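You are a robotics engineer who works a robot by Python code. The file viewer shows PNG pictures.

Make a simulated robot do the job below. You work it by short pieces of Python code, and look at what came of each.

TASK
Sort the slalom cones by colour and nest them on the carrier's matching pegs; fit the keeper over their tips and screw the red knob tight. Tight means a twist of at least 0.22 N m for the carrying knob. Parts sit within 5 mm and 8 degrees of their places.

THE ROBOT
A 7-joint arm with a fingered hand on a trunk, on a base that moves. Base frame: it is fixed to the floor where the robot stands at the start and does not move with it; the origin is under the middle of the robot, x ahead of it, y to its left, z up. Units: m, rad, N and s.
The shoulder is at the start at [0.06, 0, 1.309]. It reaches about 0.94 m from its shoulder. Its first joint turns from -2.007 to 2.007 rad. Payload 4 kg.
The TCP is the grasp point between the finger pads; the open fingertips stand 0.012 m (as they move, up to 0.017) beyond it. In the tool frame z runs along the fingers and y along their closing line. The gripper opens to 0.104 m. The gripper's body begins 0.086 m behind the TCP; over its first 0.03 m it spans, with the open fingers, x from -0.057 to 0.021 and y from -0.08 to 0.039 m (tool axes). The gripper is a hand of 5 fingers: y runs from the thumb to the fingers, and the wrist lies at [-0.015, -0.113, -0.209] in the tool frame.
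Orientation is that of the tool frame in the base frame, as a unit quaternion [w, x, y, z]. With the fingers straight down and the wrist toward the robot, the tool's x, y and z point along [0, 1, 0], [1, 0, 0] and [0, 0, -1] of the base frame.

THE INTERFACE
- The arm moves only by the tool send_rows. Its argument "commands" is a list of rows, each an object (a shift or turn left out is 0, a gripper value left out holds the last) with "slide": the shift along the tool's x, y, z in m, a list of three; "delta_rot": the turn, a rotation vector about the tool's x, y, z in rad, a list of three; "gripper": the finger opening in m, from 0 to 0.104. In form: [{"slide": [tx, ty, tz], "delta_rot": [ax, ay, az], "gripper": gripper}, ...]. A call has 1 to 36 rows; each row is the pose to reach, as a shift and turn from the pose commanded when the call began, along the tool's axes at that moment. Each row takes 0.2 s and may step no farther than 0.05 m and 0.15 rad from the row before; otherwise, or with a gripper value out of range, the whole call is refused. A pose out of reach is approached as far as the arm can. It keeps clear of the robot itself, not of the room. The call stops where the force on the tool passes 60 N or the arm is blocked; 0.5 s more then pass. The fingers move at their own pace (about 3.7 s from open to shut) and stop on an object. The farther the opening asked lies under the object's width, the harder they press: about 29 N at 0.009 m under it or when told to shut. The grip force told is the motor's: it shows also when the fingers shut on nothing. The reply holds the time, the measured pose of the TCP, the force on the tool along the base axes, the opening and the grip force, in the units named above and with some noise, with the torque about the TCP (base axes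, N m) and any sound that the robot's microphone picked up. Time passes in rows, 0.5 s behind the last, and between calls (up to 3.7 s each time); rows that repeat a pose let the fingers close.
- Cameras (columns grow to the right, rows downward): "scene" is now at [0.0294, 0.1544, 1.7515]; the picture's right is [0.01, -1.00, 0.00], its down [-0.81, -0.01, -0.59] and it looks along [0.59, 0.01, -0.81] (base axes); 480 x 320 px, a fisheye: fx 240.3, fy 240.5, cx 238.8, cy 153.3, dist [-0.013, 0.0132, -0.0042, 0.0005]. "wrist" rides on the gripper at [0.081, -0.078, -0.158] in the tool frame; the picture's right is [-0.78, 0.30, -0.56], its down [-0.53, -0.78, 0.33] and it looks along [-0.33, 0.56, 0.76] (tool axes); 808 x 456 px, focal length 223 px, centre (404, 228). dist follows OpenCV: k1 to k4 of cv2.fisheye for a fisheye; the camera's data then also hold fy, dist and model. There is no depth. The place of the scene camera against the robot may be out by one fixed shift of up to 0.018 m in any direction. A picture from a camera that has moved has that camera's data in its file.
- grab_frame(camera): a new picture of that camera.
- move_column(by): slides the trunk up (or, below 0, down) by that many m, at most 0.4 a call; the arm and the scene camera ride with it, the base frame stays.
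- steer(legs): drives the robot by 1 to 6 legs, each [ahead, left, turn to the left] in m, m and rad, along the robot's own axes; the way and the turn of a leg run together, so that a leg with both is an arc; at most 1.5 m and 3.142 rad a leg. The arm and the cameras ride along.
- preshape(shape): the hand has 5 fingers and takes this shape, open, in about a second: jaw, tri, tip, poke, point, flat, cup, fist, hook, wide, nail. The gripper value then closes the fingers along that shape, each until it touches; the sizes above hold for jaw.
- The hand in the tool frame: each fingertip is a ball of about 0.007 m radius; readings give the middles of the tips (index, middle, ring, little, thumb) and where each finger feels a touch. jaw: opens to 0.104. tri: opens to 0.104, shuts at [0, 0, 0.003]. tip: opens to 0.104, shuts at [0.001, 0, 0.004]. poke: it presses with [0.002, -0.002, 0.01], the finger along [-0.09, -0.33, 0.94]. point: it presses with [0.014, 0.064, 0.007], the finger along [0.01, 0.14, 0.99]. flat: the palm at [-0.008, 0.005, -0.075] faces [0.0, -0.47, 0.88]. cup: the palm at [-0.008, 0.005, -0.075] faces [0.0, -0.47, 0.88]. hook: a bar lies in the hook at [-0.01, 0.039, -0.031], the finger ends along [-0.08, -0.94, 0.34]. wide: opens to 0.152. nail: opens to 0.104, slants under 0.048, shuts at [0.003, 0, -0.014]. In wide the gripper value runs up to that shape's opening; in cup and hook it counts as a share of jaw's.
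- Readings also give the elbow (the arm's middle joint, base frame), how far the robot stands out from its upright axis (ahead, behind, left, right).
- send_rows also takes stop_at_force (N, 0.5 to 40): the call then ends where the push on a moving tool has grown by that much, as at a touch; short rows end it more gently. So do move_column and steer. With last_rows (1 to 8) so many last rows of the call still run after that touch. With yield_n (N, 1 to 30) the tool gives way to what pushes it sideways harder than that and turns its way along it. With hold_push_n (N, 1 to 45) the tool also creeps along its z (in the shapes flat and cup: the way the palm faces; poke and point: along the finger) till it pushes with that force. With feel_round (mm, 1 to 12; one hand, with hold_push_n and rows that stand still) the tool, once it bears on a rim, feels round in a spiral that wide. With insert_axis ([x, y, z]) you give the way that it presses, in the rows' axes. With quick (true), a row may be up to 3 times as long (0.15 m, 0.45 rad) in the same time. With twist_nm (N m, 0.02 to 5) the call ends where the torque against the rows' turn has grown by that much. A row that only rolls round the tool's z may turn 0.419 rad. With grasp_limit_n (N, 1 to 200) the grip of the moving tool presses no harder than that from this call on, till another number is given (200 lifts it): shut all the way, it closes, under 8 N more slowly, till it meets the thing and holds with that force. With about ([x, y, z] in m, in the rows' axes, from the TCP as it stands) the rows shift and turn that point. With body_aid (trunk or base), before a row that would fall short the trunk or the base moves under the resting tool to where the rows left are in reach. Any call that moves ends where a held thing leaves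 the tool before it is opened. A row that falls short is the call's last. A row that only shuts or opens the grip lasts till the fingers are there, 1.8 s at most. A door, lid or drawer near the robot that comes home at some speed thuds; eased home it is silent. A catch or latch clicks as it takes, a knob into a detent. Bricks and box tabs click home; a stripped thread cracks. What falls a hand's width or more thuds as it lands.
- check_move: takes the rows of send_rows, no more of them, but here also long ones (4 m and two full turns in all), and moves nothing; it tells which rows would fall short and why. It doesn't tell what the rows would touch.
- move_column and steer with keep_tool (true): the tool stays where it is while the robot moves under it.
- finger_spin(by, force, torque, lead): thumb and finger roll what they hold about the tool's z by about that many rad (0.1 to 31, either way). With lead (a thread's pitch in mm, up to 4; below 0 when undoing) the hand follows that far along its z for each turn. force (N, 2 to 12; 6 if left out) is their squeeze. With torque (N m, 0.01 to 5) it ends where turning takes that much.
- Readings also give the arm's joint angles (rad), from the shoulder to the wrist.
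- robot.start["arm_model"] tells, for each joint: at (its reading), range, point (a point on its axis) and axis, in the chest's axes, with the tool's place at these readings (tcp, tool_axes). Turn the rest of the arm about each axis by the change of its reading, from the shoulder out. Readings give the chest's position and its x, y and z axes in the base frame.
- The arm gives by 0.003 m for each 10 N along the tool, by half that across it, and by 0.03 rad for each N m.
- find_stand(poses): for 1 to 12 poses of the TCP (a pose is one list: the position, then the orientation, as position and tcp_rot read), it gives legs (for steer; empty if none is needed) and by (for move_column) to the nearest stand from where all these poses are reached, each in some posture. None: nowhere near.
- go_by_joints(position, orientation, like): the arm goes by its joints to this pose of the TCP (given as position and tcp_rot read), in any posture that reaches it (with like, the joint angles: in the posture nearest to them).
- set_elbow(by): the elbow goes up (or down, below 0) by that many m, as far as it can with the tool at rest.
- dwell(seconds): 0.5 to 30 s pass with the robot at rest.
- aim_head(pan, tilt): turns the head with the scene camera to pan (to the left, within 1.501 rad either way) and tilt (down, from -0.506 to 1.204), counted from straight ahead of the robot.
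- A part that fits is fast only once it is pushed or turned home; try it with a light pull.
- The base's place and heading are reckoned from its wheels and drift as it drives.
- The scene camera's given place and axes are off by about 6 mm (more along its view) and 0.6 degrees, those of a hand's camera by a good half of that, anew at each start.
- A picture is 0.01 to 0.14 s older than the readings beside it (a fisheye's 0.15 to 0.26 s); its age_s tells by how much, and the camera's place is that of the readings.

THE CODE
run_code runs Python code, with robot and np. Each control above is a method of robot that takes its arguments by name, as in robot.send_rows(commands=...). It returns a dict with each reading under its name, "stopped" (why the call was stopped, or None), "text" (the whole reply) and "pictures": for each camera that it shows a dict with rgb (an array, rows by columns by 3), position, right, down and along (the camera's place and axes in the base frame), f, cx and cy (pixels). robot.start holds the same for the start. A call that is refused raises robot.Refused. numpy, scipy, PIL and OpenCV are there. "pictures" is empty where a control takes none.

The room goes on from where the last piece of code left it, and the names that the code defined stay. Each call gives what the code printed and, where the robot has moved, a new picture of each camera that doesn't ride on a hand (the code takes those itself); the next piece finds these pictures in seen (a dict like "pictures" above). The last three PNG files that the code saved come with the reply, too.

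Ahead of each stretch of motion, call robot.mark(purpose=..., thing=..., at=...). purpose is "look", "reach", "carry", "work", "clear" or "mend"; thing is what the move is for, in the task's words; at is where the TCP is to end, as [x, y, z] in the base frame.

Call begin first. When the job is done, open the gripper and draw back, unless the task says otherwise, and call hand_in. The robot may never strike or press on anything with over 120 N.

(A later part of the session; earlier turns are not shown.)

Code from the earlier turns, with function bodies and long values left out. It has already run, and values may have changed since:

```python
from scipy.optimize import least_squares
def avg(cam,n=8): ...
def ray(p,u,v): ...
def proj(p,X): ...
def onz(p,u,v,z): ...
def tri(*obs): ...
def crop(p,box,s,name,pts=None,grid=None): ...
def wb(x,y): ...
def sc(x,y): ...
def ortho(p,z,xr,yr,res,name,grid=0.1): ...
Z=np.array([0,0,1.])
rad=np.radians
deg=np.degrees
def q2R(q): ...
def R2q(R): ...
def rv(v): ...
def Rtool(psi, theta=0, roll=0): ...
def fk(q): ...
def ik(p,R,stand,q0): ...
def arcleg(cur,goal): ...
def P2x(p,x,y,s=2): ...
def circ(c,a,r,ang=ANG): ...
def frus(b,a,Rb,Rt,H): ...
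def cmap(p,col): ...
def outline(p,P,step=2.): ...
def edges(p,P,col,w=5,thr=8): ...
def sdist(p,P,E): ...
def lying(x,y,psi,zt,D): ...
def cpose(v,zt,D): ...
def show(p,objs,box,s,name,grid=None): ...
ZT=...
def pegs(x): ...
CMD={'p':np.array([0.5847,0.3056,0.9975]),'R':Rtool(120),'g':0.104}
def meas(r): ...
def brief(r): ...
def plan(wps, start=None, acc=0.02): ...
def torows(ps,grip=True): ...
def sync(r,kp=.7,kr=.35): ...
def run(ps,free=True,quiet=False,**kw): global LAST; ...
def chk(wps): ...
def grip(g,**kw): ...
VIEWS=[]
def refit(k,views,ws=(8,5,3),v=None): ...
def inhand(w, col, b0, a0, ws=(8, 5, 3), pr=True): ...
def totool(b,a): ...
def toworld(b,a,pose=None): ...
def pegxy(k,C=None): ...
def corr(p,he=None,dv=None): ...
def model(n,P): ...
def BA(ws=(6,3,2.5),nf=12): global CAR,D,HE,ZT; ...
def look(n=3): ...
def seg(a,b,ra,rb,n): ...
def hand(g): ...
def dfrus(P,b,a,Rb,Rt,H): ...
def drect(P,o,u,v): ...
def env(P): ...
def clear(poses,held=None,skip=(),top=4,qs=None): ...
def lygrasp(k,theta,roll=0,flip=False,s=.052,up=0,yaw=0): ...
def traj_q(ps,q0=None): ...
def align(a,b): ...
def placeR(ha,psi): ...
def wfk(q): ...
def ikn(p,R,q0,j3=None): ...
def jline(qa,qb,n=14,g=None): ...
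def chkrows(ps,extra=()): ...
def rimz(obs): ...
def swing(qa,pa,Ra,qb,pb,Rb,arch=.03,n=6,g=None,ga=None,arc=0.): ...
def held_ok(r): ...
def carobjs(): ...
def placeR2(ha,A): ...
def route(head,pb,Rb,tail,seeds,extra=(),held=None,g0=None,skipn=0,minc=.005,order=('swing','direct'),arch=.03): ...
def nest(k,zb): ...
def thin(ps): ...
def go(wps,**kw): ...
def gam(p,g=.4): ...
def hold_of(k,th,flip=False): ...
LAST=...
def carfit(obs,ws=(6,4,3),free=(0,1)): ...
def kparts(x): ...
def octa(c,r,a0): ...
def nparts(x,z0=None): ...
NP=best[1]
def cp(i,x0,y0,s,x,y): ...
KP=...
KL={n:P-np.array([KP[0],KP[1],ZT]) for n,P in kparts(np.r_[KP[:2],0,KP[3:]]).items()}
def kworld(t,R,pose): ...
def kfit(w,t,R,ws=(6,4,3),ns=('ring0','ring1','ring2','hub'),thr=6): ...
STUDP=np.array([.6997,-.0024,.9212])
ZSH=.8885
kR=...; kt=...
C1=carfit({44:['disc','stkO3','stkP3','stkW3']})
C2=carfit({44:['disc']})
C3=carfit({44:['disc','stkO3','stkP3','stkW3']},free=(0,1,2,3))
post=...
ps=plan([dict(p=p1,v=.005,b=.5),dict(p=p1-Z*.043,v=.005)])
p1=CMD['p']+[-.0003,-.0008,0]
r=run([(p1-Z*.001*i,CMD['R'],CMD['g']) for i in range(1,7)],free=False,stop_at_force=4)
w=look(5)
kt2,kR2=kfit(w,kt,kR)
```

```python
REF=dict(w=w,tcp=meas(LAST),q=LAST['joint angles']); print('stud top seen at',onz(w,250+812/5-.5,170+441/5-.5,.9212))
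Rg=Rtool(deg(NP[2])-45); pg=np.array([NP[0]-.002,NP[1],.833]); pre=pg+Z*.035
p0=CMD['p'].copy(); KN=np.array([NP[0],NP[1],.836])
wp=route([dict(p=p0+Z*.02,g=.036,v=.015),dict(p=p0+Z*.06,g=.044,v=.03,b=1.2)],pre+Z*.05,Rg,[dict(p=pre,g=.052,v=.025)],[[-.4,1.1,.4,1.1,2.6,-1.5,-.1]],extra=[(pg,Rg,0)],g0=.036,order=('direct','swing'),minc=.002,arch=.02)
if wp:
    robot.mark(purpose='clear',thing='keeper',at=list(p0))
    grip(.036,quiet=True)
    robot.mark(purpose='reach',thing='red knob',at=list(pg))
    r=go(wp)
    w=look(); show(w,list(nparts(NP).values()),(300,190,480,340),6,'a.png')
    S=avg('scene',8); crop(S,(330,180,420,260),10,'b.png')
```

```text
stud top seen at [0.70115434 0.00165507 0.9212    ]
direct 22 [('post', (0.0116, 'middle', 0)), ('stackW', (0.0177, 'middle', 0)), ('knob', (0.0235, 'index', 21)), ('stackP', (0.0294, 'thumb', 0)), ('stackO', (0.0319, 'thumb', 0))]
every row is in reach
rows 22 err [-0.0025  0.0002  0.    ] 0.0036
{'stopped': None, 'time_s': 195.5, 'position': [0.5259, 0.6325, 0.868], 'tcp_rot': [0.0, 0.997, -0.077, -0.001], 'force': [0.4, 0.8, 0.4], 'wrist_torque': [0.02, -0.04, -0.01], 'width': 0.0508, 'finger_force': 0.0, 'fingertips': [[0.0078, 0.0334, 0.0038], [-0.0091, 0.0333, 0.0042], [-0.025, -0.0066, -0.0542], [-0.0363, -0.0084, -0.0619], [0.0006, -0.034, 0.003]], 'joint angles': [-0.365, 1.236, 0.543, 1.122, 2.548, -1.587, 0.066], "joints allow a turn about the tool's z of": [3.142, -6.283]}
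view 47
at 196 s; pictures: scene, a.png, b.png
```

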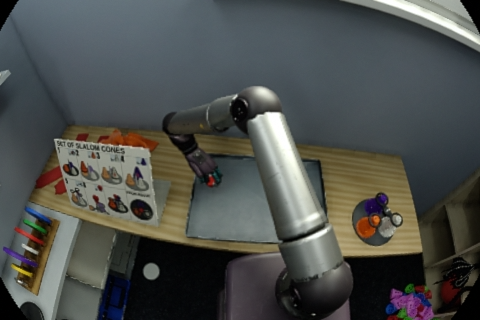

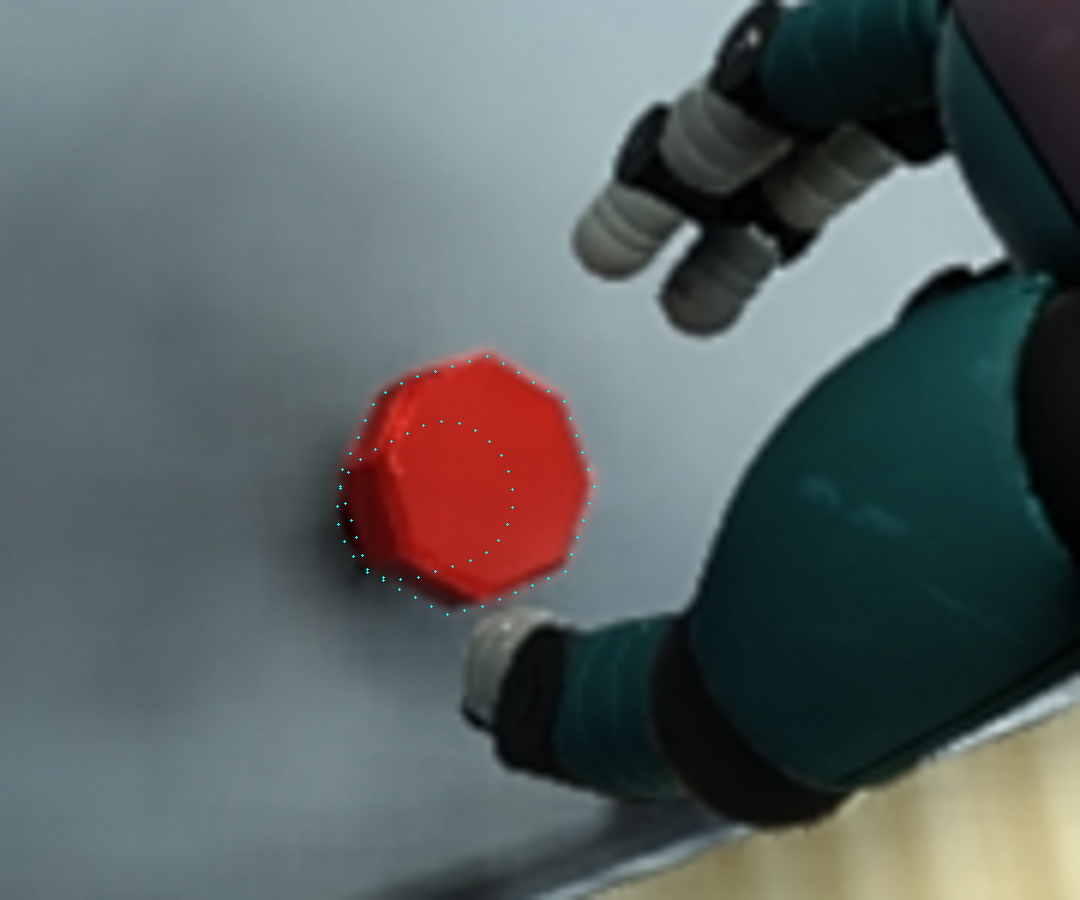

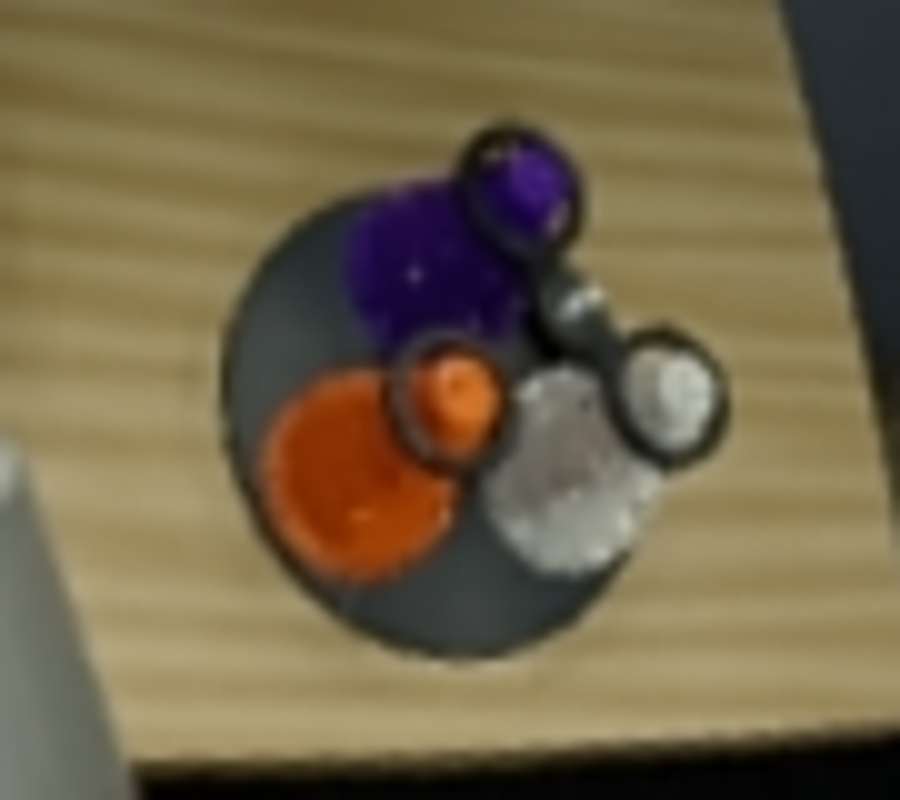

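```python
for w_ in (5,3):
    E=edges(w,nparts(NP)['head'],'R',w_,5); fr=[0,1,2]
    def mk(x): K=NP.copy(); K[fr]=x; return K
    s=least_squares(lambda x:sdist(w,nparts(mk(x))['head'],E),NP[fr],loss='cauchy',f_scale=.8,x_scale='jac'); NP=mk(s.x)
print(NP.round(4),deg(NP[2]))
Rg=Rtool(deg(NP[2])-45); pg=np.array([NP[0],NP[1],.8325])
r=go([dict(p=pg+Z*.02,R=Rg,v=.012),dict(p=pg,v=.012)])
assert np.linalg.norm(r['force'])<3
wpre=look(4)
r=grip(.022,grasp_limit_n=18)
NL={n:P for n,P in nparts(np.r_[0,0,0,NP[3:]],0).items()}; NL['top']=octa([0,0,NP[5]],NP[3]-.0015,0)
def nworld(t,R,pose): p,Rt=pose; return {n:p+(t+P@R.T)@Rt.T for n,P in NL.items()}
w=look(4); p,Rt=meas(LAST); nt,nR=Rt.T@(np.array([NP[0],NP[1],ZT])-p),Rt.T@rv(Z*NP[2]); print(nt)
show(wpre,list(nparts(NP).values())+[nworld(nt,nR,w['tcp'])['top']],(345,215,455,315),9,'a.png'); show(w,list(nworld(nt,nR,w['tcp']).values()),(345,215,455,315),9,'b.png')
```

```text
[0.5308 0.6319 0.6359 0.0183 0.0195 0.0342 0.0117] 36.43632221529145
rows 5 err [-0.001  -0.0001 -0.0011] 0.0055
{'stopped': None, 'time_s': 196.9, 'position': [0.5298, 0.6318, 0.8314], 'tcp_rot': [0.001, 0.997, -0.077, -0.001], 'force': [-0.3, -0.2, 0.6], 'wrist_torque': [-0.01, 0.02, 0.0], 'width': 0.0508, 'finger_force': 0.1, 'fingertips': [[0.0078, 0.0334, 0.0038], [-0.0091, 0.0333, 0.0042], [-0.025, -0.0066, -0.0542], [-0.0363, -0.0084, -0.0619], [0.0006, -0.034, 0.003]], 'joint angles': [-0.37, 1.309, 0.531, 1.086, 2.524, -1.55, 0.061], "joints allow a turn about the tool's z of": [3.142, -6.283]}
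view 48
rows 1 err [-0.0003  0.0001 -0.0004] 0.0034
{'stopped': None, 'time_s': 198.3, 'position': [0.5298, 0.6319, 0.8313], 'tcp_rot': [0.0, 0.997, -0.077, -0.001], 'force': [0.9, 0.3, 0.1], 'mean force': [0.08, -0.27, -0.12], 'wrist_torque': [0.01, 0.0, 0.0], 'width': 0.0313, 'finger_force': 17.7, 'fingertips': [[0.0092, 0.0221, 0.0038], [-0.0091, 0.0236, 0.0028], [-0.0247, -0.0068, -0.062], [-0.0357, -0.0066, -0.0668], [0.0, -0.022, 0.0032]], 'touch': [[0.0064, 0.0191, 0.0045], [-0.0089, 0.019, 0.0029], None, None, [0.0004, -0.0183, 0.0026]], 'joint angles': [-0.37, 1.309, 0.531, 1.086, 2.524, -1.55, 0.061], "joints allow a turn about the tool's z of": [3.142, -6.283]}
view 49
[ 0.00103295 -0.00010653  0.02934791]
at 198 s; pictures: scene, a.png, b.png
```

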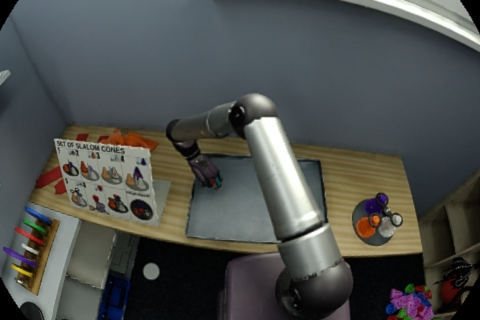

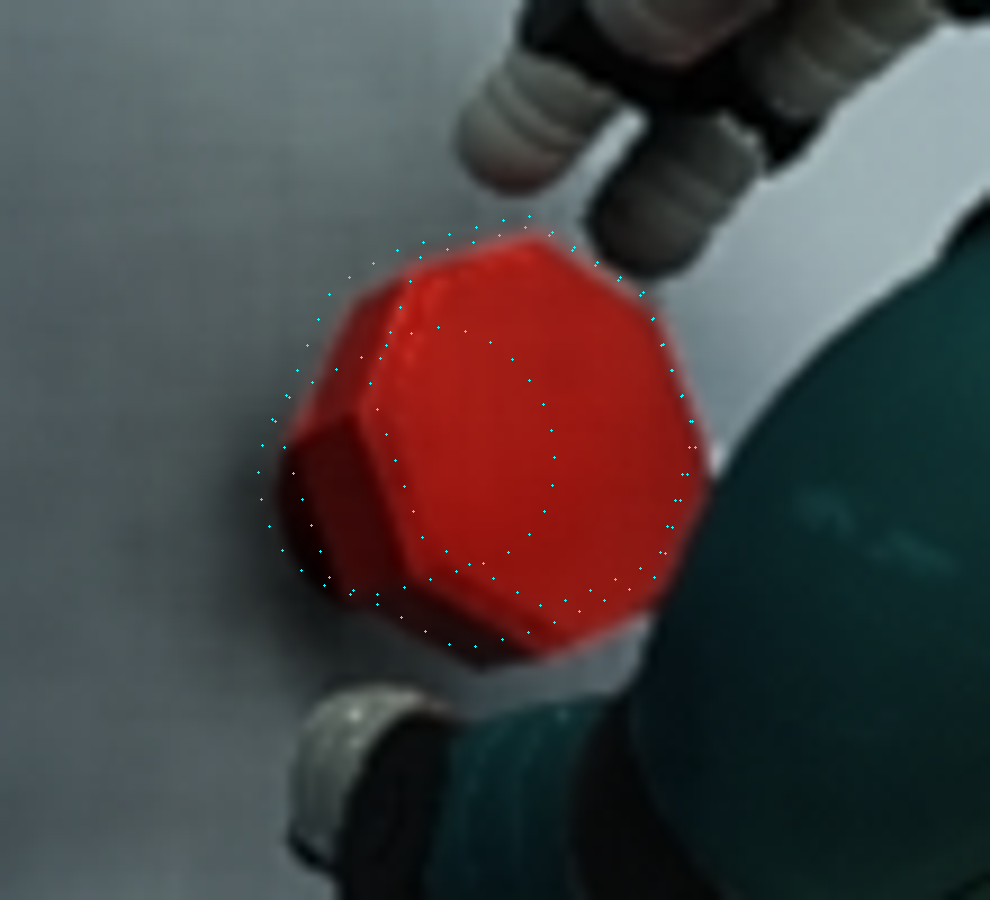

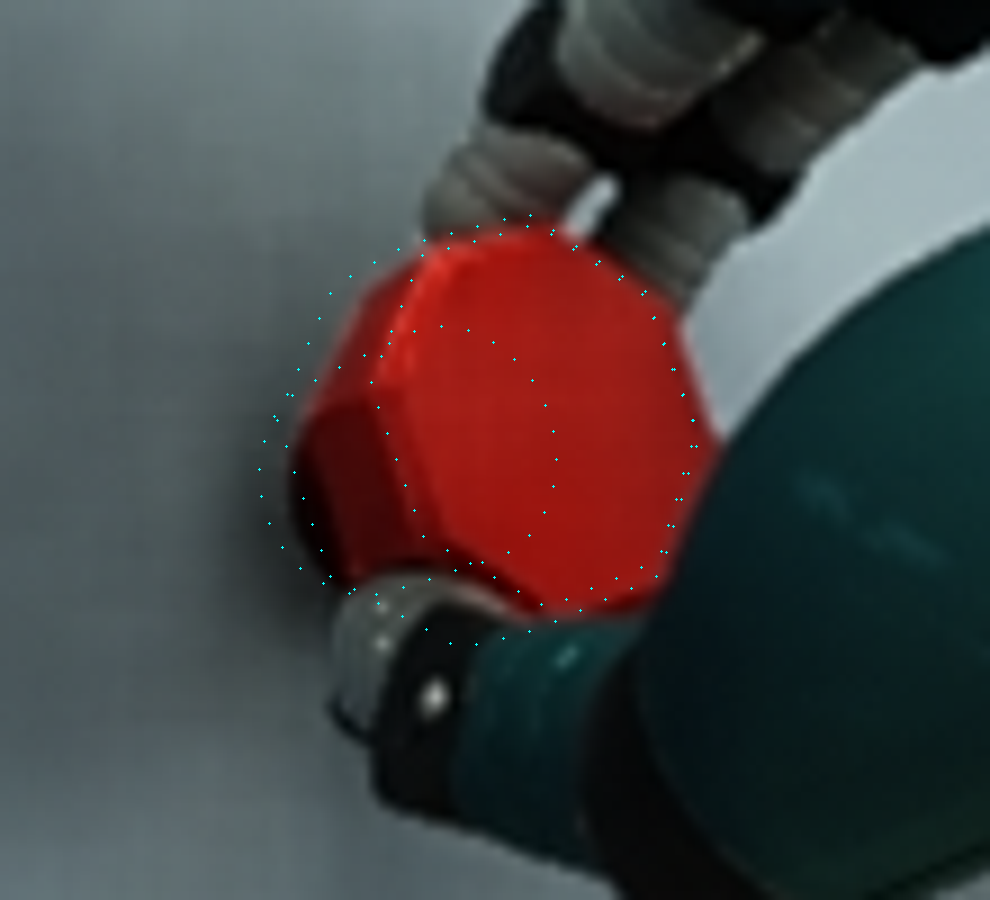

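```python
KN=None; p0=CMD['p'].copy(); Rp=Rtool(-3); hov=np.array([.6995,0.0,.976])
wp=route([dict(p=p0+Z*.02,v=.015),dict(p=p0+[.005,-.02,.09],v=.037,b=1.2)],hov+[0,.02,.015],Rp,[dict(p=hov,v=.02)],[[.7,.6,0,1.9,2.1,-.7,-.9]],extra=[(hov-Z*.04,Rp,0)],skipn=3,order=('direct','swing'),arch=.02)
if wp:
    robot.mark(purpose='carry',thing='red knob to the stud',at=[.6995,0,.946])
    r=go(wp); w=look(6)
    show(gam(w,.8),list(nworld(nt,nR,w['tcp']).values())+[frus(np.r_[STUDP[:2],.906],Z,.0033,.0033,.015),circ(np.r_[STUDP[:2],.906],Z,.0138)],(330,220,445,315),12,'a.png')
    show(w,carobjs(),(250,170,520,400),5,'b.png')
```

```text
direct 21 [('post', (0.0427, 'middle', 17)), ('stackW', (0.07, 'middle', 17)), ('stackO', (0.0746, 'thumb', 17)), ('stackP', (0.0749, 'thumb', 17)), ('leaflet', (0.0897, 'wrist', 0))]
every row is in reach
rows 21 err [ 0.0017  0.0001 -0.0006] 0.0046
{'stopped': None, 'time_s': 203.8, 'position': [0.7012, 0.0001, 0.9754], 'tcp_rot': [0.001, 1.0, -0.028, -0.001], 'force': [-0.2, -0.6, 0.6], 'wrist_torque': [0.0, 0.01, -0.03], 'width': 0.0312, 'finger_force': 18.2, 'fingertips': [[0.0091, 0.0217, 0.0038], [-0.0086, 0.0223, 0.0028], [-0.0249, -0.004, -0.066], [-0.0376, -0.0051, -0.07], [0.0001, -0.0228, 0.0031]], 'touch': [[0.0057, 0.0183, 0.0045], [-0.0086, 0.0183, 0.0028], None, None, [-0.0004, -0.0183, 0.003]], 'joint angles': [0.925, 0.581, 0.211, 1.92, 2.056, -0.881, -0.922], "joints allow a turn about the tool's z of": [3.665, -4.887]}
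view 50
at 204 s; pictures: scene, a.png, b.png
```

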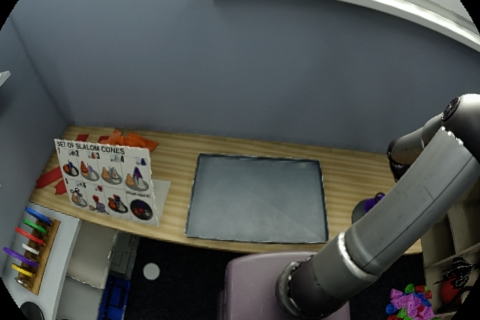

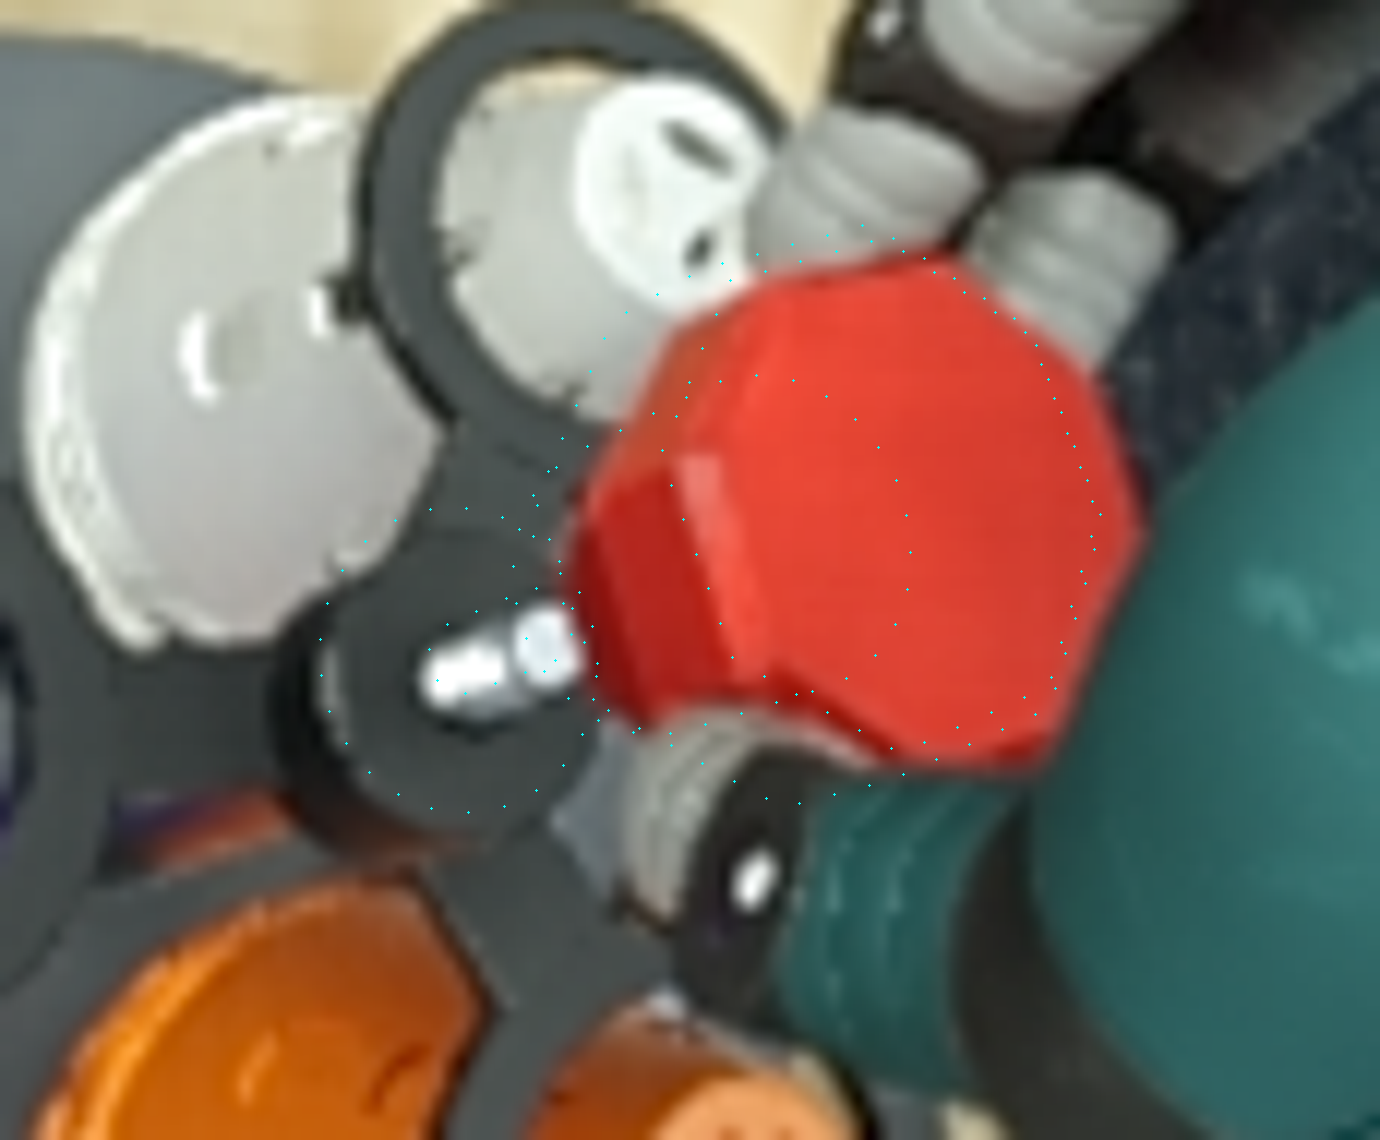

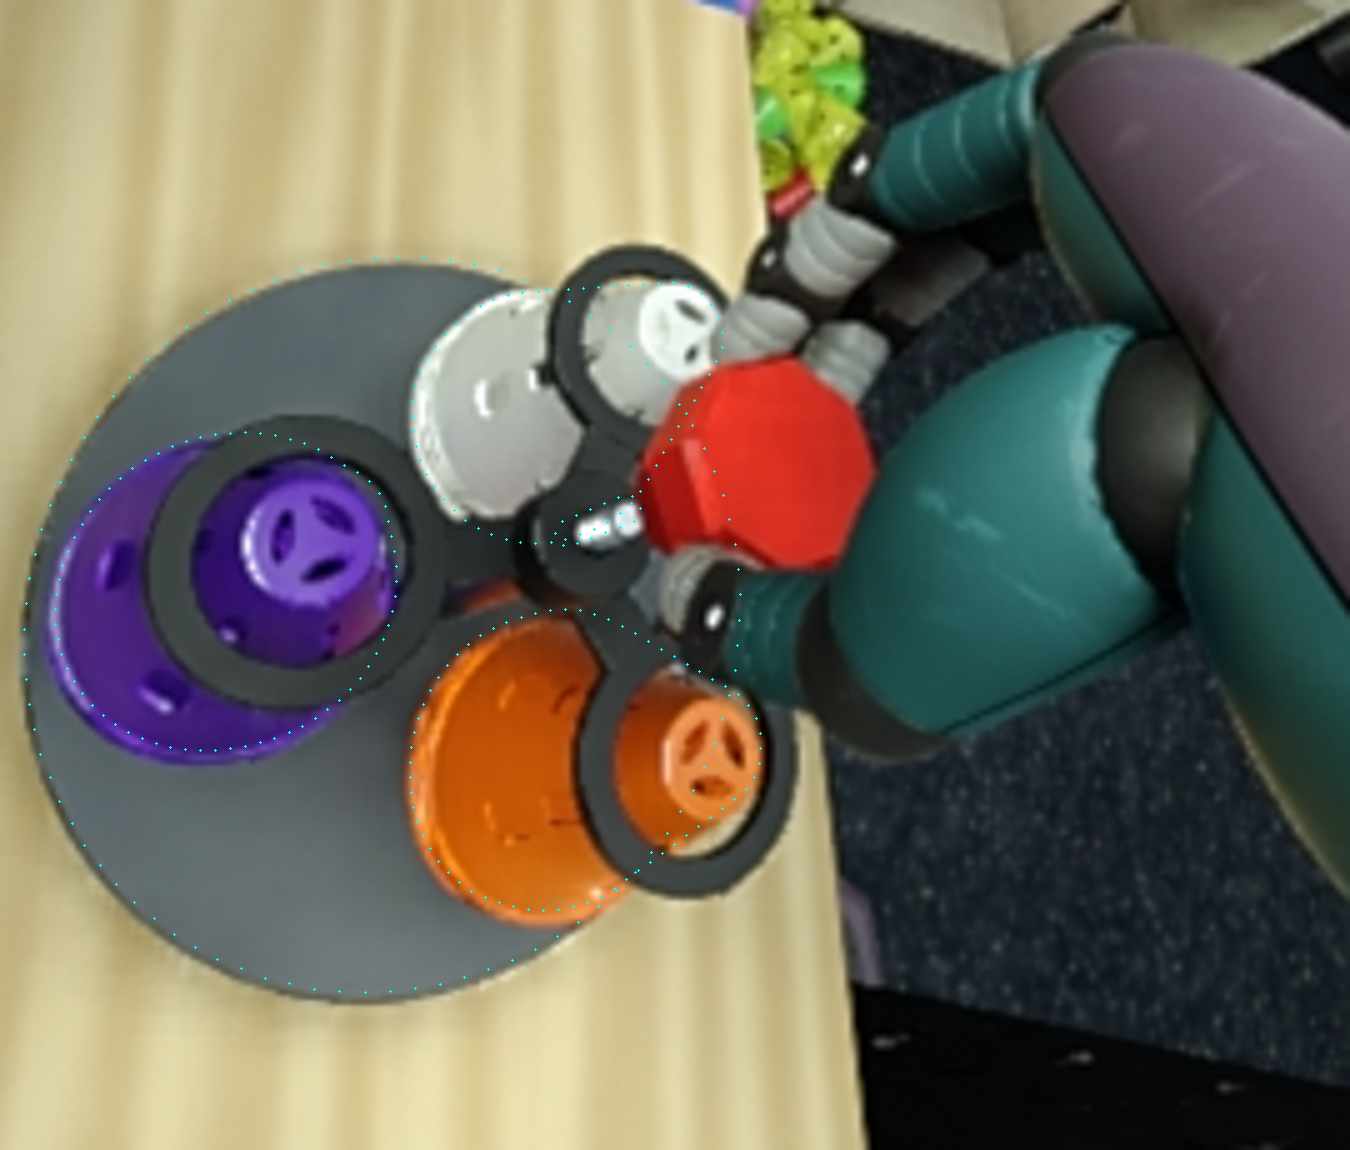

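```python
def nfit(w,t,R,zprior=3000,tprior=15):
    t0=t.copy(); R0=R.copy(); x=np.zeros(6)
    for w_ in (6,4,3):
        K=nworld(t0+x[:3],rv(x[3:])@R0,w['tcp']); Es={n:edges(w,K[n],'R',w_,8) for n in ('head','stem')}
        Es['stem']=Es['stem'][sdist(w,K['head'],Es['stem'])>.7] if len(Es['stem']) else Es['stem']
        def f(x): K=nworld(t0+x[:3],rv(x[3:])@R0,w['tcp']); return np.concatenate([sdist(w,K[n],E) for n,E in Es.items()]+[np.repeat(x[2]*zprior/5,25),np.tile(x[3:5]*tprior/3,9)])
        s=least_squares(f,x,loss='cauchy',f_scale=.6,x_scale=[.01]*3+[.2]*3); x=s.x
    t=t0+x[:3]; R=rv(x[3:])@R0; p,Rt=w['tcp']; print('knob in hand',t.round(4),'axis',R[:,2].round(3),'world',(p+Rt@t).round(4),(Rt@R)[:,2].round(3),'az',deg(np.arctan2((Rt@R)[1,0],(Rt@R)[0,0])).round(1),'res',np.median(abs(s.fun)).round(2)); return t,R
nt[2]=.0288
for tp in (200,15): nfit(w,nt,nR,tprior=tp)
print('before closing'); nfit(wpre,nt,nR,tprior=15); nfit(wpre,nt,nR,tprior=200)
nt1,nR1=nfit(w,nt,nR,tprior=40)
for z_ in (.919,.9205,.922): print(z_,onz(w,330+548/12-.5,220+647/12-.5,z_).round(4))
print(carfit({50:['disc','stkO3','stkP3','stkW3']})[:2])
show(gam(w,.8),list(nworld(nt1,nR1,w['tcp']).values()),(330,220,445,315),12,'a.png')
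```

```text
knob in hand [-0.0028  0.0004  0.0289] axis [-0.001 -0.001 -1.   ] world [ 6.983e-01 -2.000e-04  9.465e-01] [0.001 0.003 1.   ] az 35.8 res 0.16
knob in hand [-0.0036  0.0005  0.0289] axis [ 0.045 -0.028 -0.999] world [ 6.975e-01 -3.000e-04  9.465e-01] [0.049 0.027 0.998] az 34.7 res 0.21
before closing
knob in hand [-0.0007 -0.0017  0.0289] axis [-0.008  0.002 -1.   ] world [0.5293 0.6336 0.8025] [-0.006  0.001  1.   ] az 36.1 res 0.09
knob in hand [-0.0008 -0.0017  0.0289] axis [-0.002  0.    -1.   ] world [0.5292 0.6335 0.8025] [0.    0.002 1.   ] az 36.0 res 0.07
knob in hand [-0.0032  0.0004  0.0289] axis [ 0.017 -0.007 -1.   ] world [ 6.980e-01 -2.000e-04  9.465e-01] [0.02  0.008 1.   ] az 35.3 res 0.21
0.919 [ 0.6974 -0.0019  0.919 ]
0.9205 [ 0.698  -0.0013  0.9205]
0.922 [ 6.986e-01 -8.000e-04  9.220e-01]
[50] [-0.0003  0.0026] 0.51 293
[ 0.6984948  -0.00087981]
at 204 s; pictures: a.png
```

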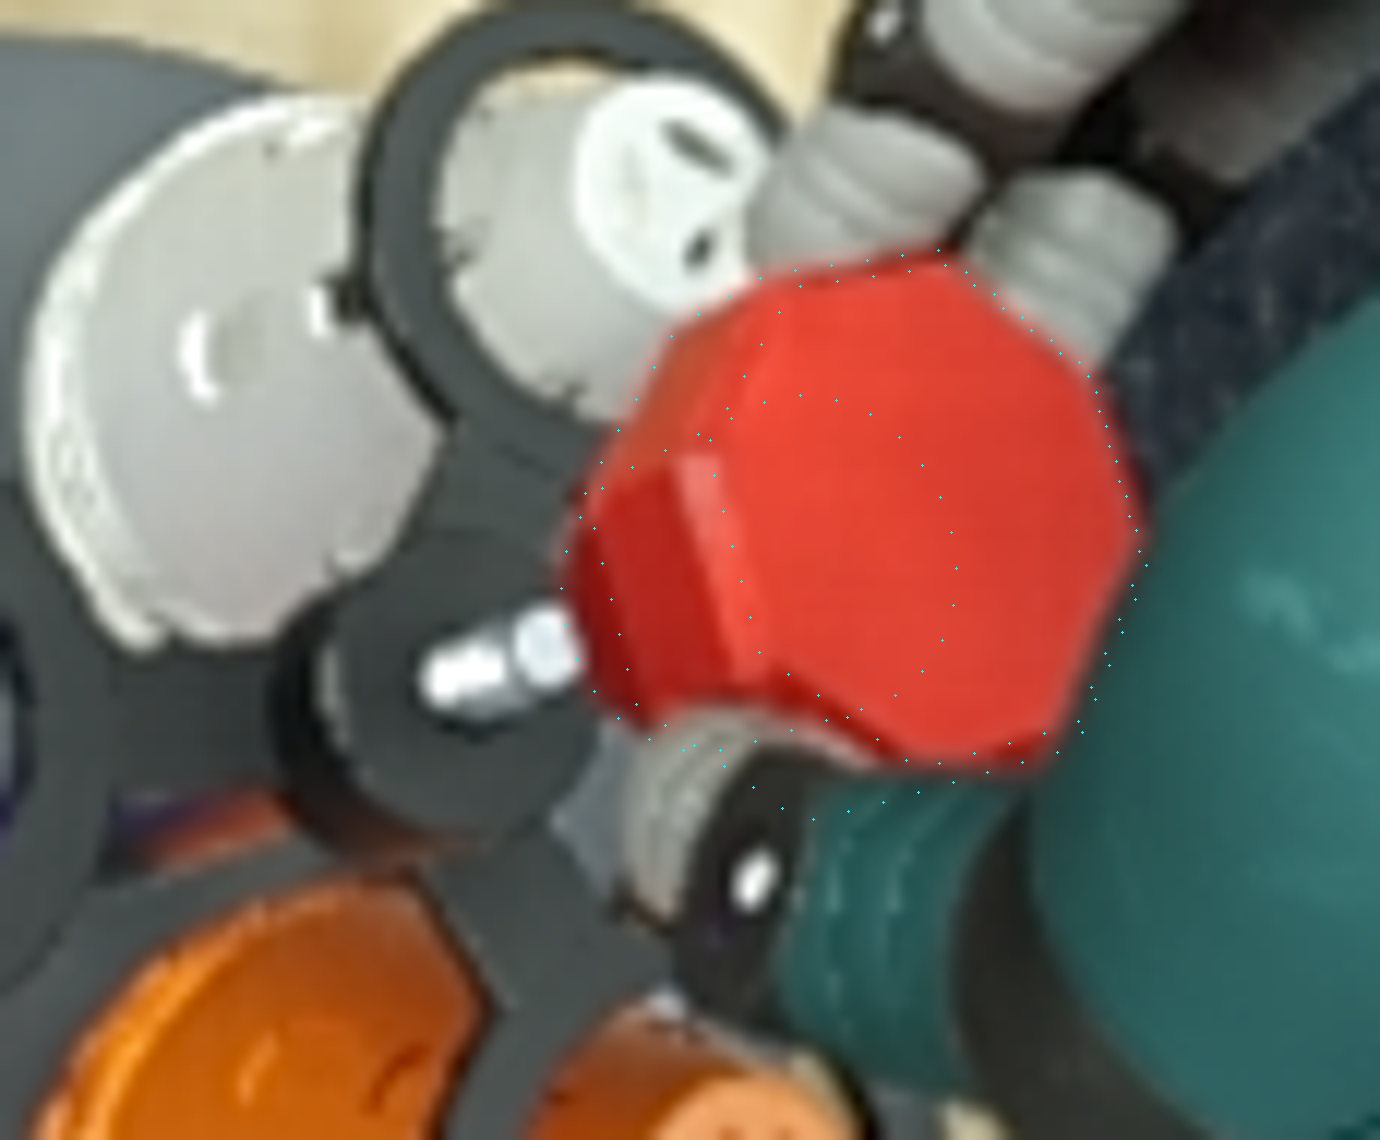

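```python
nt,nR=nt1,nR1
p1=CMD['p']+[0,-.001,-.015]
ps=plan([dict(p=p1,v=.005,b=.5),dict(p=p1-Z*.006,v=.005),dict(p=p1-Z*.029,v=.0025)])
r=run(ps,stop_at_force=4)
w=look(5); nfit(w,nt,nR,tprior=15)
crop(gam(w,.8),(300,190,480,340),7,'a.png')
```

```text
ended off plan: stopped in row 15: the force on the tool changed by as much as was asked; the commanded pose now lies on the row's line, as far along as the tool got [ 0.0002 -0.0012  0.0075] 0.005
{'stopped': "stopped in row 15: the force on the tool changed by as much as was asked; the commanded pose now lies on the row's line, as far along as the tool got", 'time_s': 207.2, 'position': [0.7009, -0.0021, 0.9391], 'tcp_rot': [0.002, 1.0, -0.028, -0.002], 'force': [-2.1, -0.3, 0.8], 'wrist_torque': [-0.01, 0.01, 0.01], 'width': 0.031, 'finger_force': 18.3, 'fingertips': [[0.0095, 0.0217, 0.0031], [-0.0086, 0.0223, 0.0028], [-0.0249, -0.004, -0.066], [-0.0376, -0.0051, -0.07], [0.0001, -0.0228, 0.0031]], 'touch': [[0.0063, 0.0189, 0.0043], [-0.0092, 0.0189, 0.0031], None, None, [-0.0014, -0.0189, 0.003]], 'joint angles': [0.901, 0.672, 0.178, 1.916, 1.984, -0.834, -0.822], "joints allow a turn about the tool's z of": [3.84, -4.887], 'stopped in row 15': "the force on the tool changed by as much as was asked; the commanded pose now lies on the row's line, as far along as the tool got"}
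view 51
knob in hand [-0.0025  0.0003  0.0289] axis [ 0.017 -0.029 -0.999] world [ 0.6982 -0.0024  0.9102] [0.023 0.032 0.999] az 37.1 res 0.11
at 207 s; pictures: scene, a.png
```

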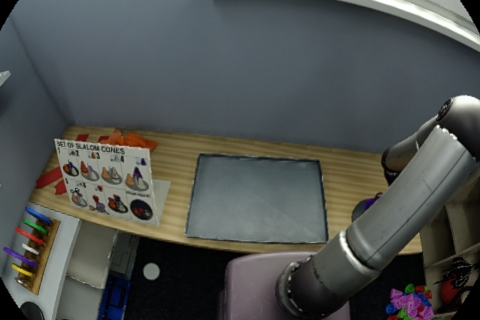

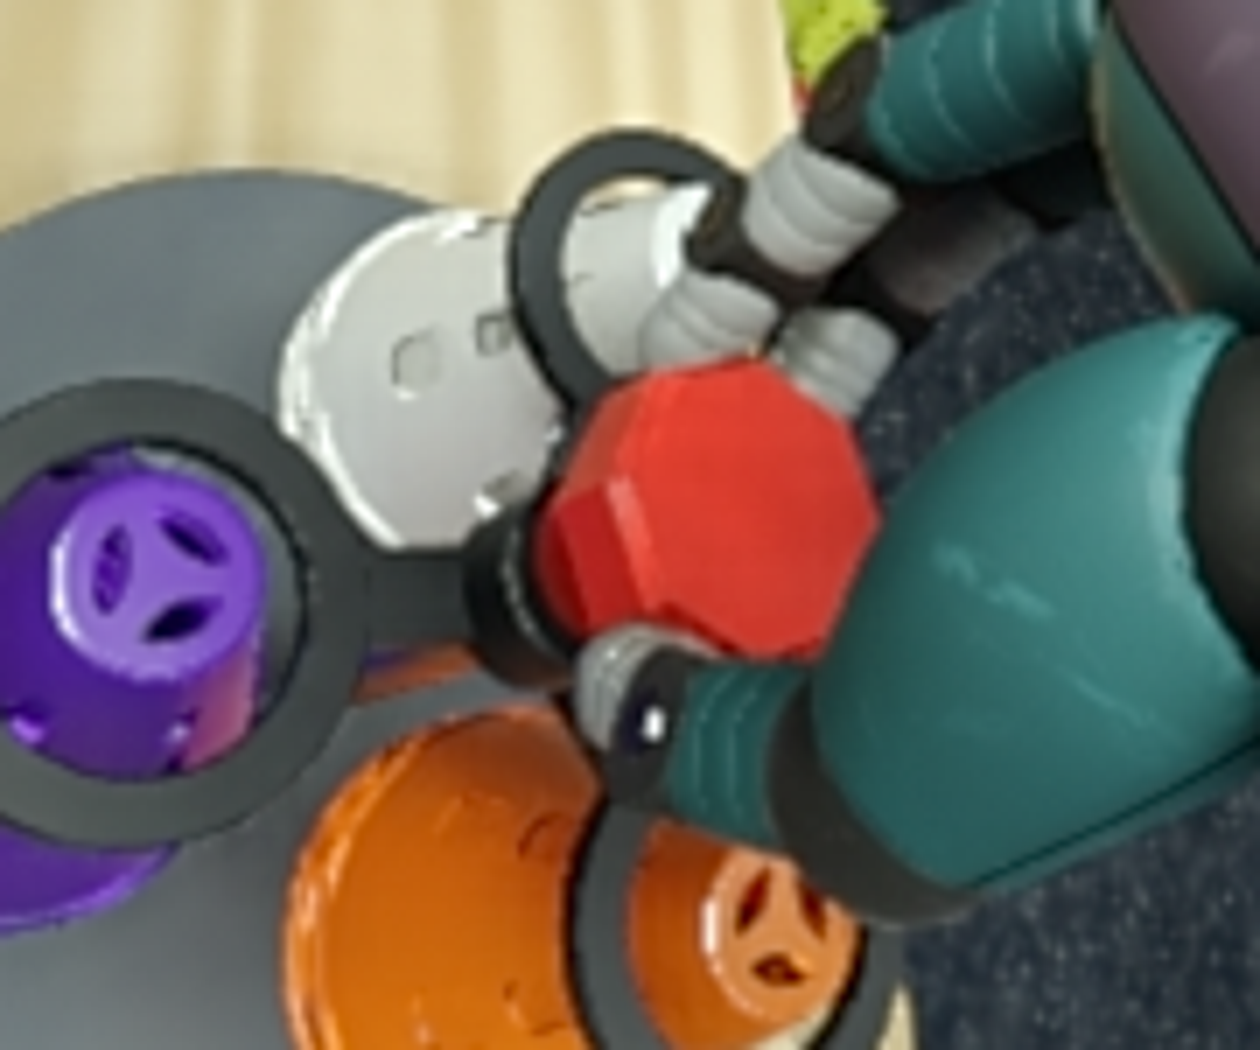

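```python
def turn(ang,step=.2,about=None,**kw):
    global LAST
    n=int(np.ceil(abs(ang)/step))+1; s=np.r_[.5,np.ones(n-2),.5].cumsum(); s=s/s[-1]*ang
    r=robot.send_rows(commands=[{'delta_rot':[0,0,float(a)]} for a in s],about=[float(x) for x in about],**kw); LAST=r; sync(r,1,1); brief(r)
    R=meas(r)[1]; print('psi',deg(np.arctan2(R[1,0],R[0,0])).round(1),'z axis',R[:,2].round(3)); return r
robot.mark(purpose='work',thing='red knob',at=[.699,-.002,.938])
r=turn(rad(135),about=[-.0025,.0003,0],hold_push_n=4,twist_nm=.25)
w=look(5); nt,nR=nfit(w,nt,nR,tprior=15)
crop(gam(w,.8),(250,170,520,400),5,'a.png')
```

```text
{'stopped': None, 'time_s': 210.3, 'position': [0.697, -0.0035, 0.9375], 'tcp_rot': [-0.003, -0.361, 0.933, 0.001], 'force': [-0.6, 0.3, 4.3], 'wrist_torque': [0.04, 0.03, 0.08], 'width': 0.031, 'finger_force': 18.5, 'fingertips': [[0.0095, 0.0217, 0.0031], [-0.0086, 0.0223, 0.0028], [-0.0249, -0.004, -0.066], [-0.0376, -0.0051, -0.07], [0.0001, -0.0228, 0.0031]], 'touch': [[0.0057, 0.0185, 0.0035], [-0.009, 0.0193, 0.0027], None, None, [-0.0005, -0.0183, 0.0031]], 'joint angles': [1.405, 1.061, 0.613, 1.286, 2.882, -1.531, 0.552], "joints allow a turn about the tool's z of": [1.396, -6.283]}
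psi -137.7 z axis [-0.006 -0.    -1.   ]
view 52
knob in hand [-0.0029  0.0018  0.029 ] axis [ 0.034 -0.033 -0.999] world [ 6.977e-01 -3.000e-04  9.085e-01] [ 0.003 -0.047  0.999] az -101.3 res 0.14
at 210 s; pictures: scene, a.png
```

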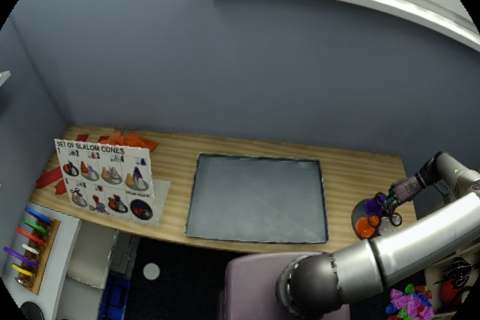

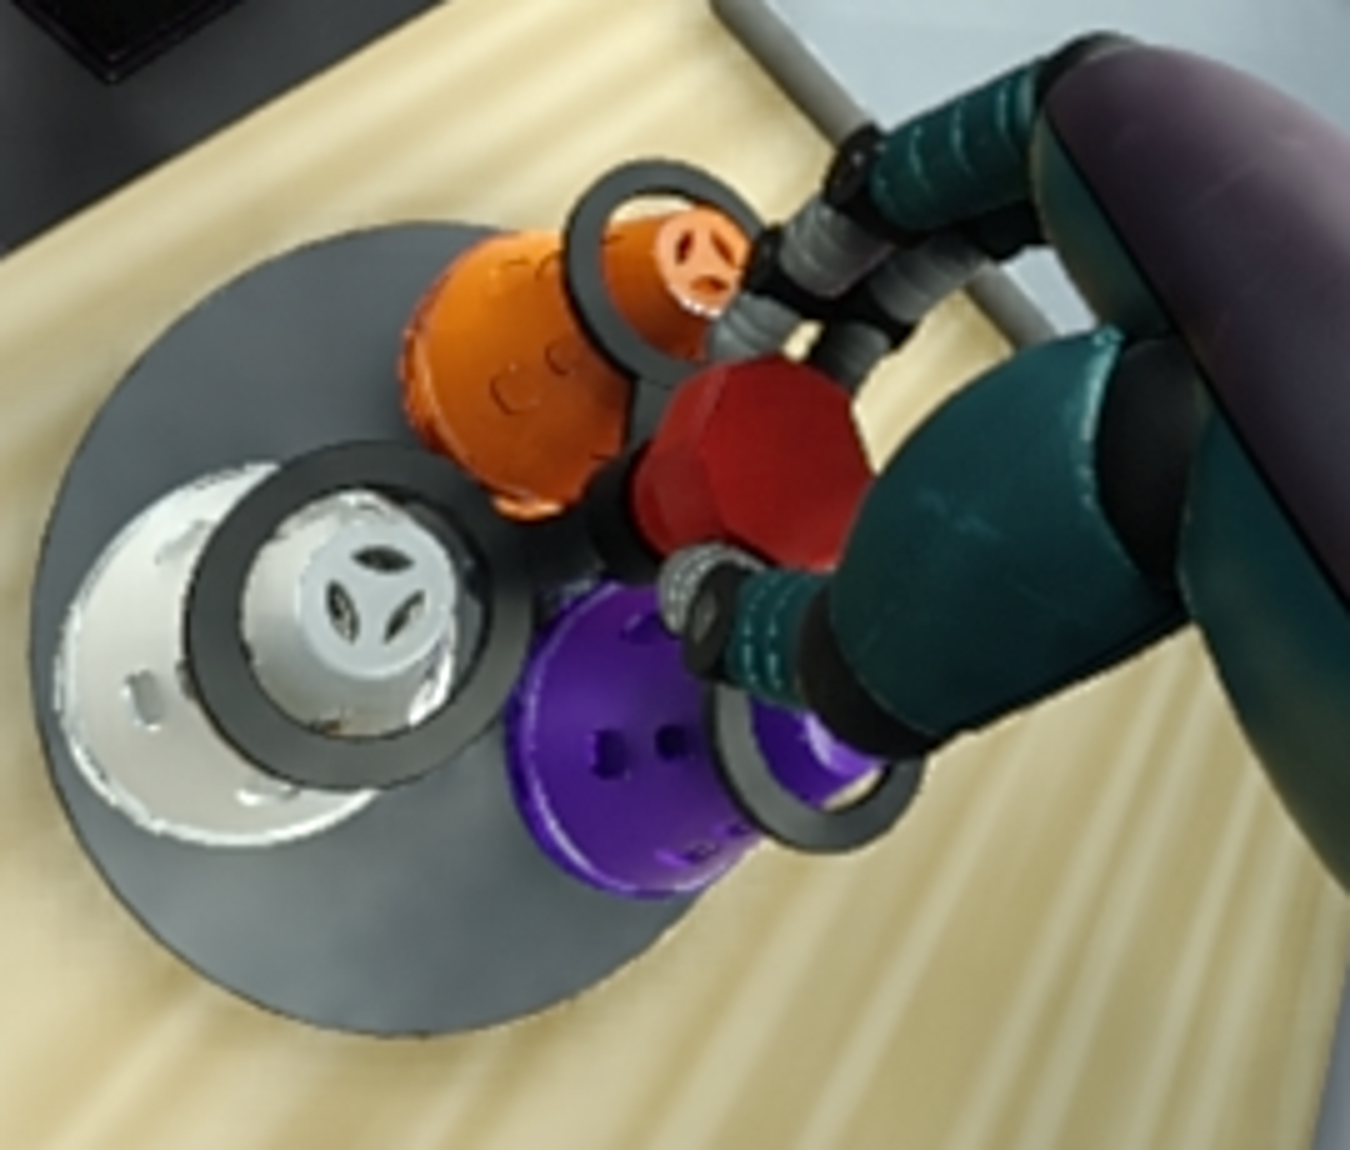

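```python
AB=[-.0025,.0003,0]
def regrip(ang):
    global LAST
    n=int(np.ceil(ang/.36))+1; s=np.r_[.5,np.ones(n-2),.5].cumsum(); s=s/s[-1]*ang
    rows=[{'gripper':.052}]*4+[{'delta_rot':[0,0,-float(a)],'gripper':.052} for a in s]
    c=robot.check_move(commands=rows); assert c['text'].startswith('every'),c['text']
    r=robot.send_rows(commands=rows,about=AB); LAST=r; sync(r,1,1); CMD['g']=.052; brief(r); return r
r=regrip(rad(135))
w=look(5); t_,R_=nfit(w,nt,nR,tprior=200); nfit(w,t_,R_,zprior=1,tprior=200)
show(gam(w,.8),list(nworld(t_,R_,w['tcp']).values()),(300,190,480,340),7,'a.png')
```

```text
{'stopped': None, 'time_s': 214.6, 'position': [0.7015, -0.0015, 0.9365], 'tcp_rot': [0.001, 1.0, -0.024, -0.003], 'force': [-0.6, -0.6, 0.1], 'wrist_torque': [0.01, 0.02, -0.01], 'width': 0.0524, 'finger_force': 0.1, 'fingertips': [[0.009, 0.0334, 0.0039], [-0.0092, 0.0339, 0.0039], [-0.0257, -0.0072, -0.0561], [-0.036, -0.0076, -0.062], [0.0005, -0.0342, 0.0033]], 'joint angles': [1.428, 0.892, 0.859, 1.922, 1.613, -1.243, -0.71], "joints allow a turn about the tool's z of": [3.84, -4.887]}
view 53
knob in hand [-0.0036  0.0022  0.0289] axis [ 0.029 -0.037 -0.999] world [ 0.6976 -0.0035  0.9076] [0.037 0.037 0.999] az 42.3 res 0.14
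knob in hand [-0.0033  0.0015  0.0276] axis [ 0.03  -0.035 -0.999] world [ 0.698  -0.0029  0.9089] [0.038 0.035 0.999] az 40.2 res 0.23
at 215 s; pictures: scene, a.png
```

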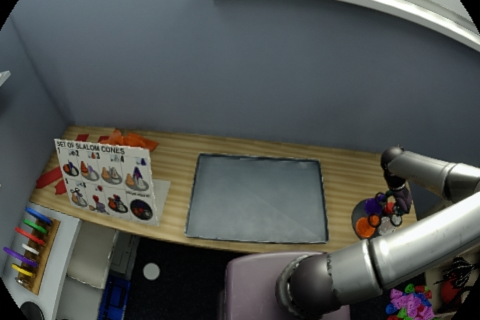

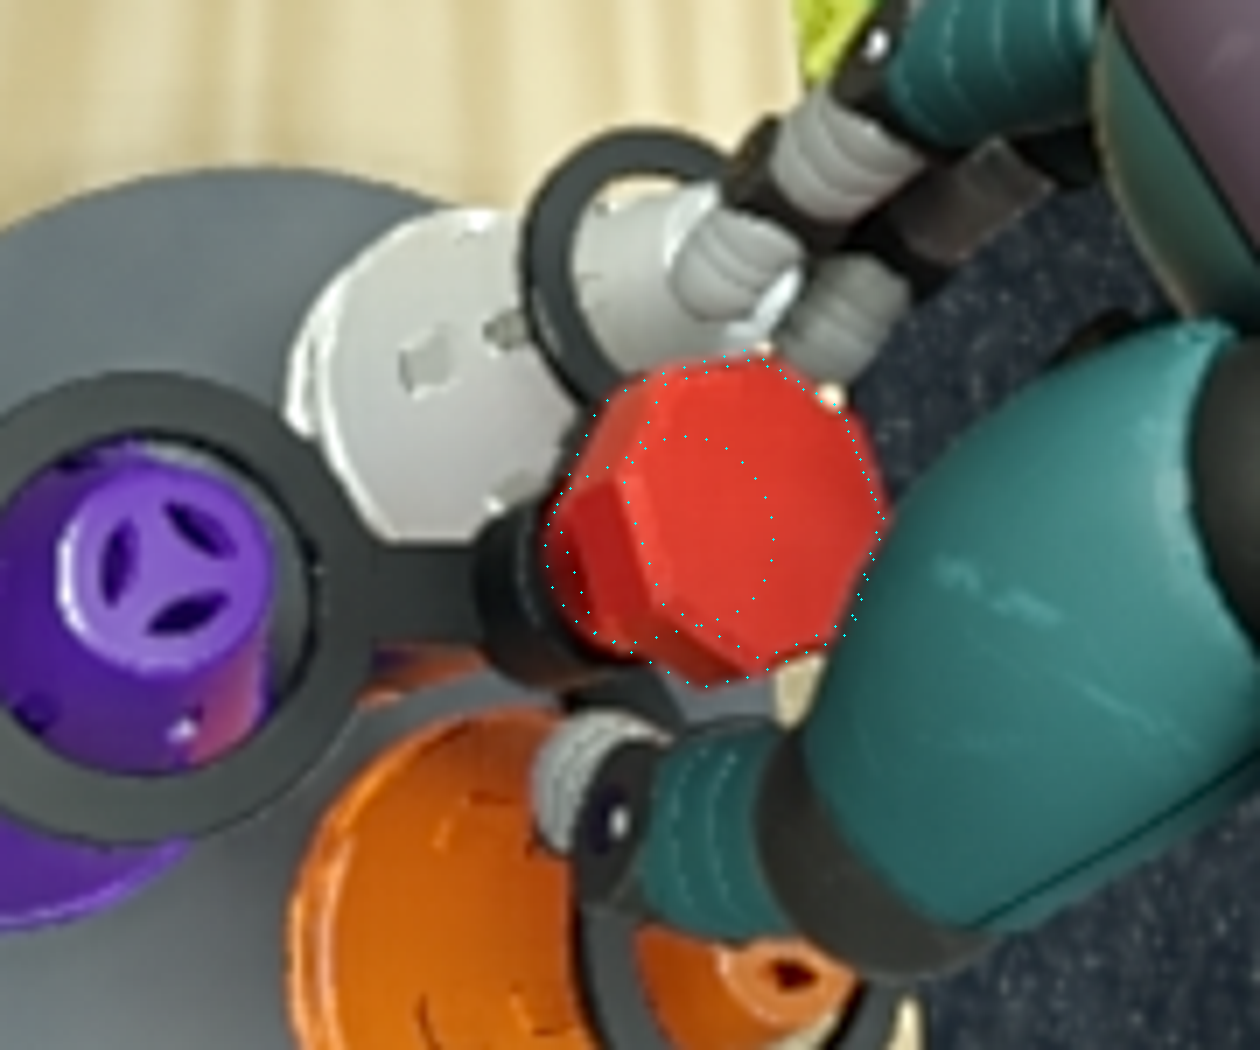

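```python
def topfit(ids,x0=None,pr=True):
    x=np.r_[.6985,-.002,.887,rad(25),.6985,-.002,.909,rad(38),np.zeros(3*len(ids))] if x0 is None else np.r_[x0[:8],np.zeros(3*len(ids))]
    def ms(x):
        o={n:(x[:3]+KL[n]@rv(Z*x[3]).T,'K') for n in ('ring0','ring1','ring2')}
        xy=x[4:6] if len(ids)>1 else x[:2]
        o['head']=(np.r_[xy,x[6]]+NL['head']@rv(Z*x[7]).T,'R'); return o
    def cam(j,x): c=corr(VIEWS[ids[j]]); c['position']=c['position']+x[8+3*j:11+3*j]; return c
    for w_ in (6,4,3):
        Es={(j,n):edges(cam(j,x),P,c,w_,8) for j in range(len(ids)) for n,(P,c) in ms(x).items()}
        def f(x):
            m=ms(x); cs=[cam(j,x) for j in range(len(ids))]
            return np.concatenate([sdist(cs[j],m[n][0],E) for (j,n),E in Es.items()]+[np.tile(x[8:]*300,9)])
        x=least_squares(f,x,loss='cauchy',f_scale=.6,x_scale=np.r_[.01,.01,.01,.2,.01,.01,.01,.2,[.01]*3*len(ids)],max_nfev=30).x
    if pr: print(ids,'keeper',x[:3].round(4),deg(x[3]).round(1),'knob',x[4:7].round(4),deg(x[7]).round(1),'gap mm',((x[6]-x[2]-KP[8])*1000).round(2))
    return x
for i in (51,52,53): topfit([i])
XT=topfit([52,53])
print([k for k in robot.grab_frame(camera='wrist')])
```

```text
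[51] keeper [ 0.6983 -0.0013  0.8868] 26.1 knob [16.1046 -6.8234  0.9106] 35.2 gap mm 4.71
[52] keeper [ 6.980e-01 -7.000e-04  8.877e-01] 25.9 knob [132.3298 207.4975   0.908 ] 36.7 gap mm 1.22
[53] keeper [ 0.6986 -0.0014  0.8869] 26.0 knob [  51.4947 -315.7447    0.9101] 35.5 gap mm 4.07
[52, 53] keeper [ 0.6983 -0.001   0.8872] 25.9 knob [ 0.6982 -0.0021  0.909 ] 40.0 gap mm 2.6
['stopped', 'text', 'taken', 'pictures']
at 215 s; pictures: none, as the robot has not moved
```

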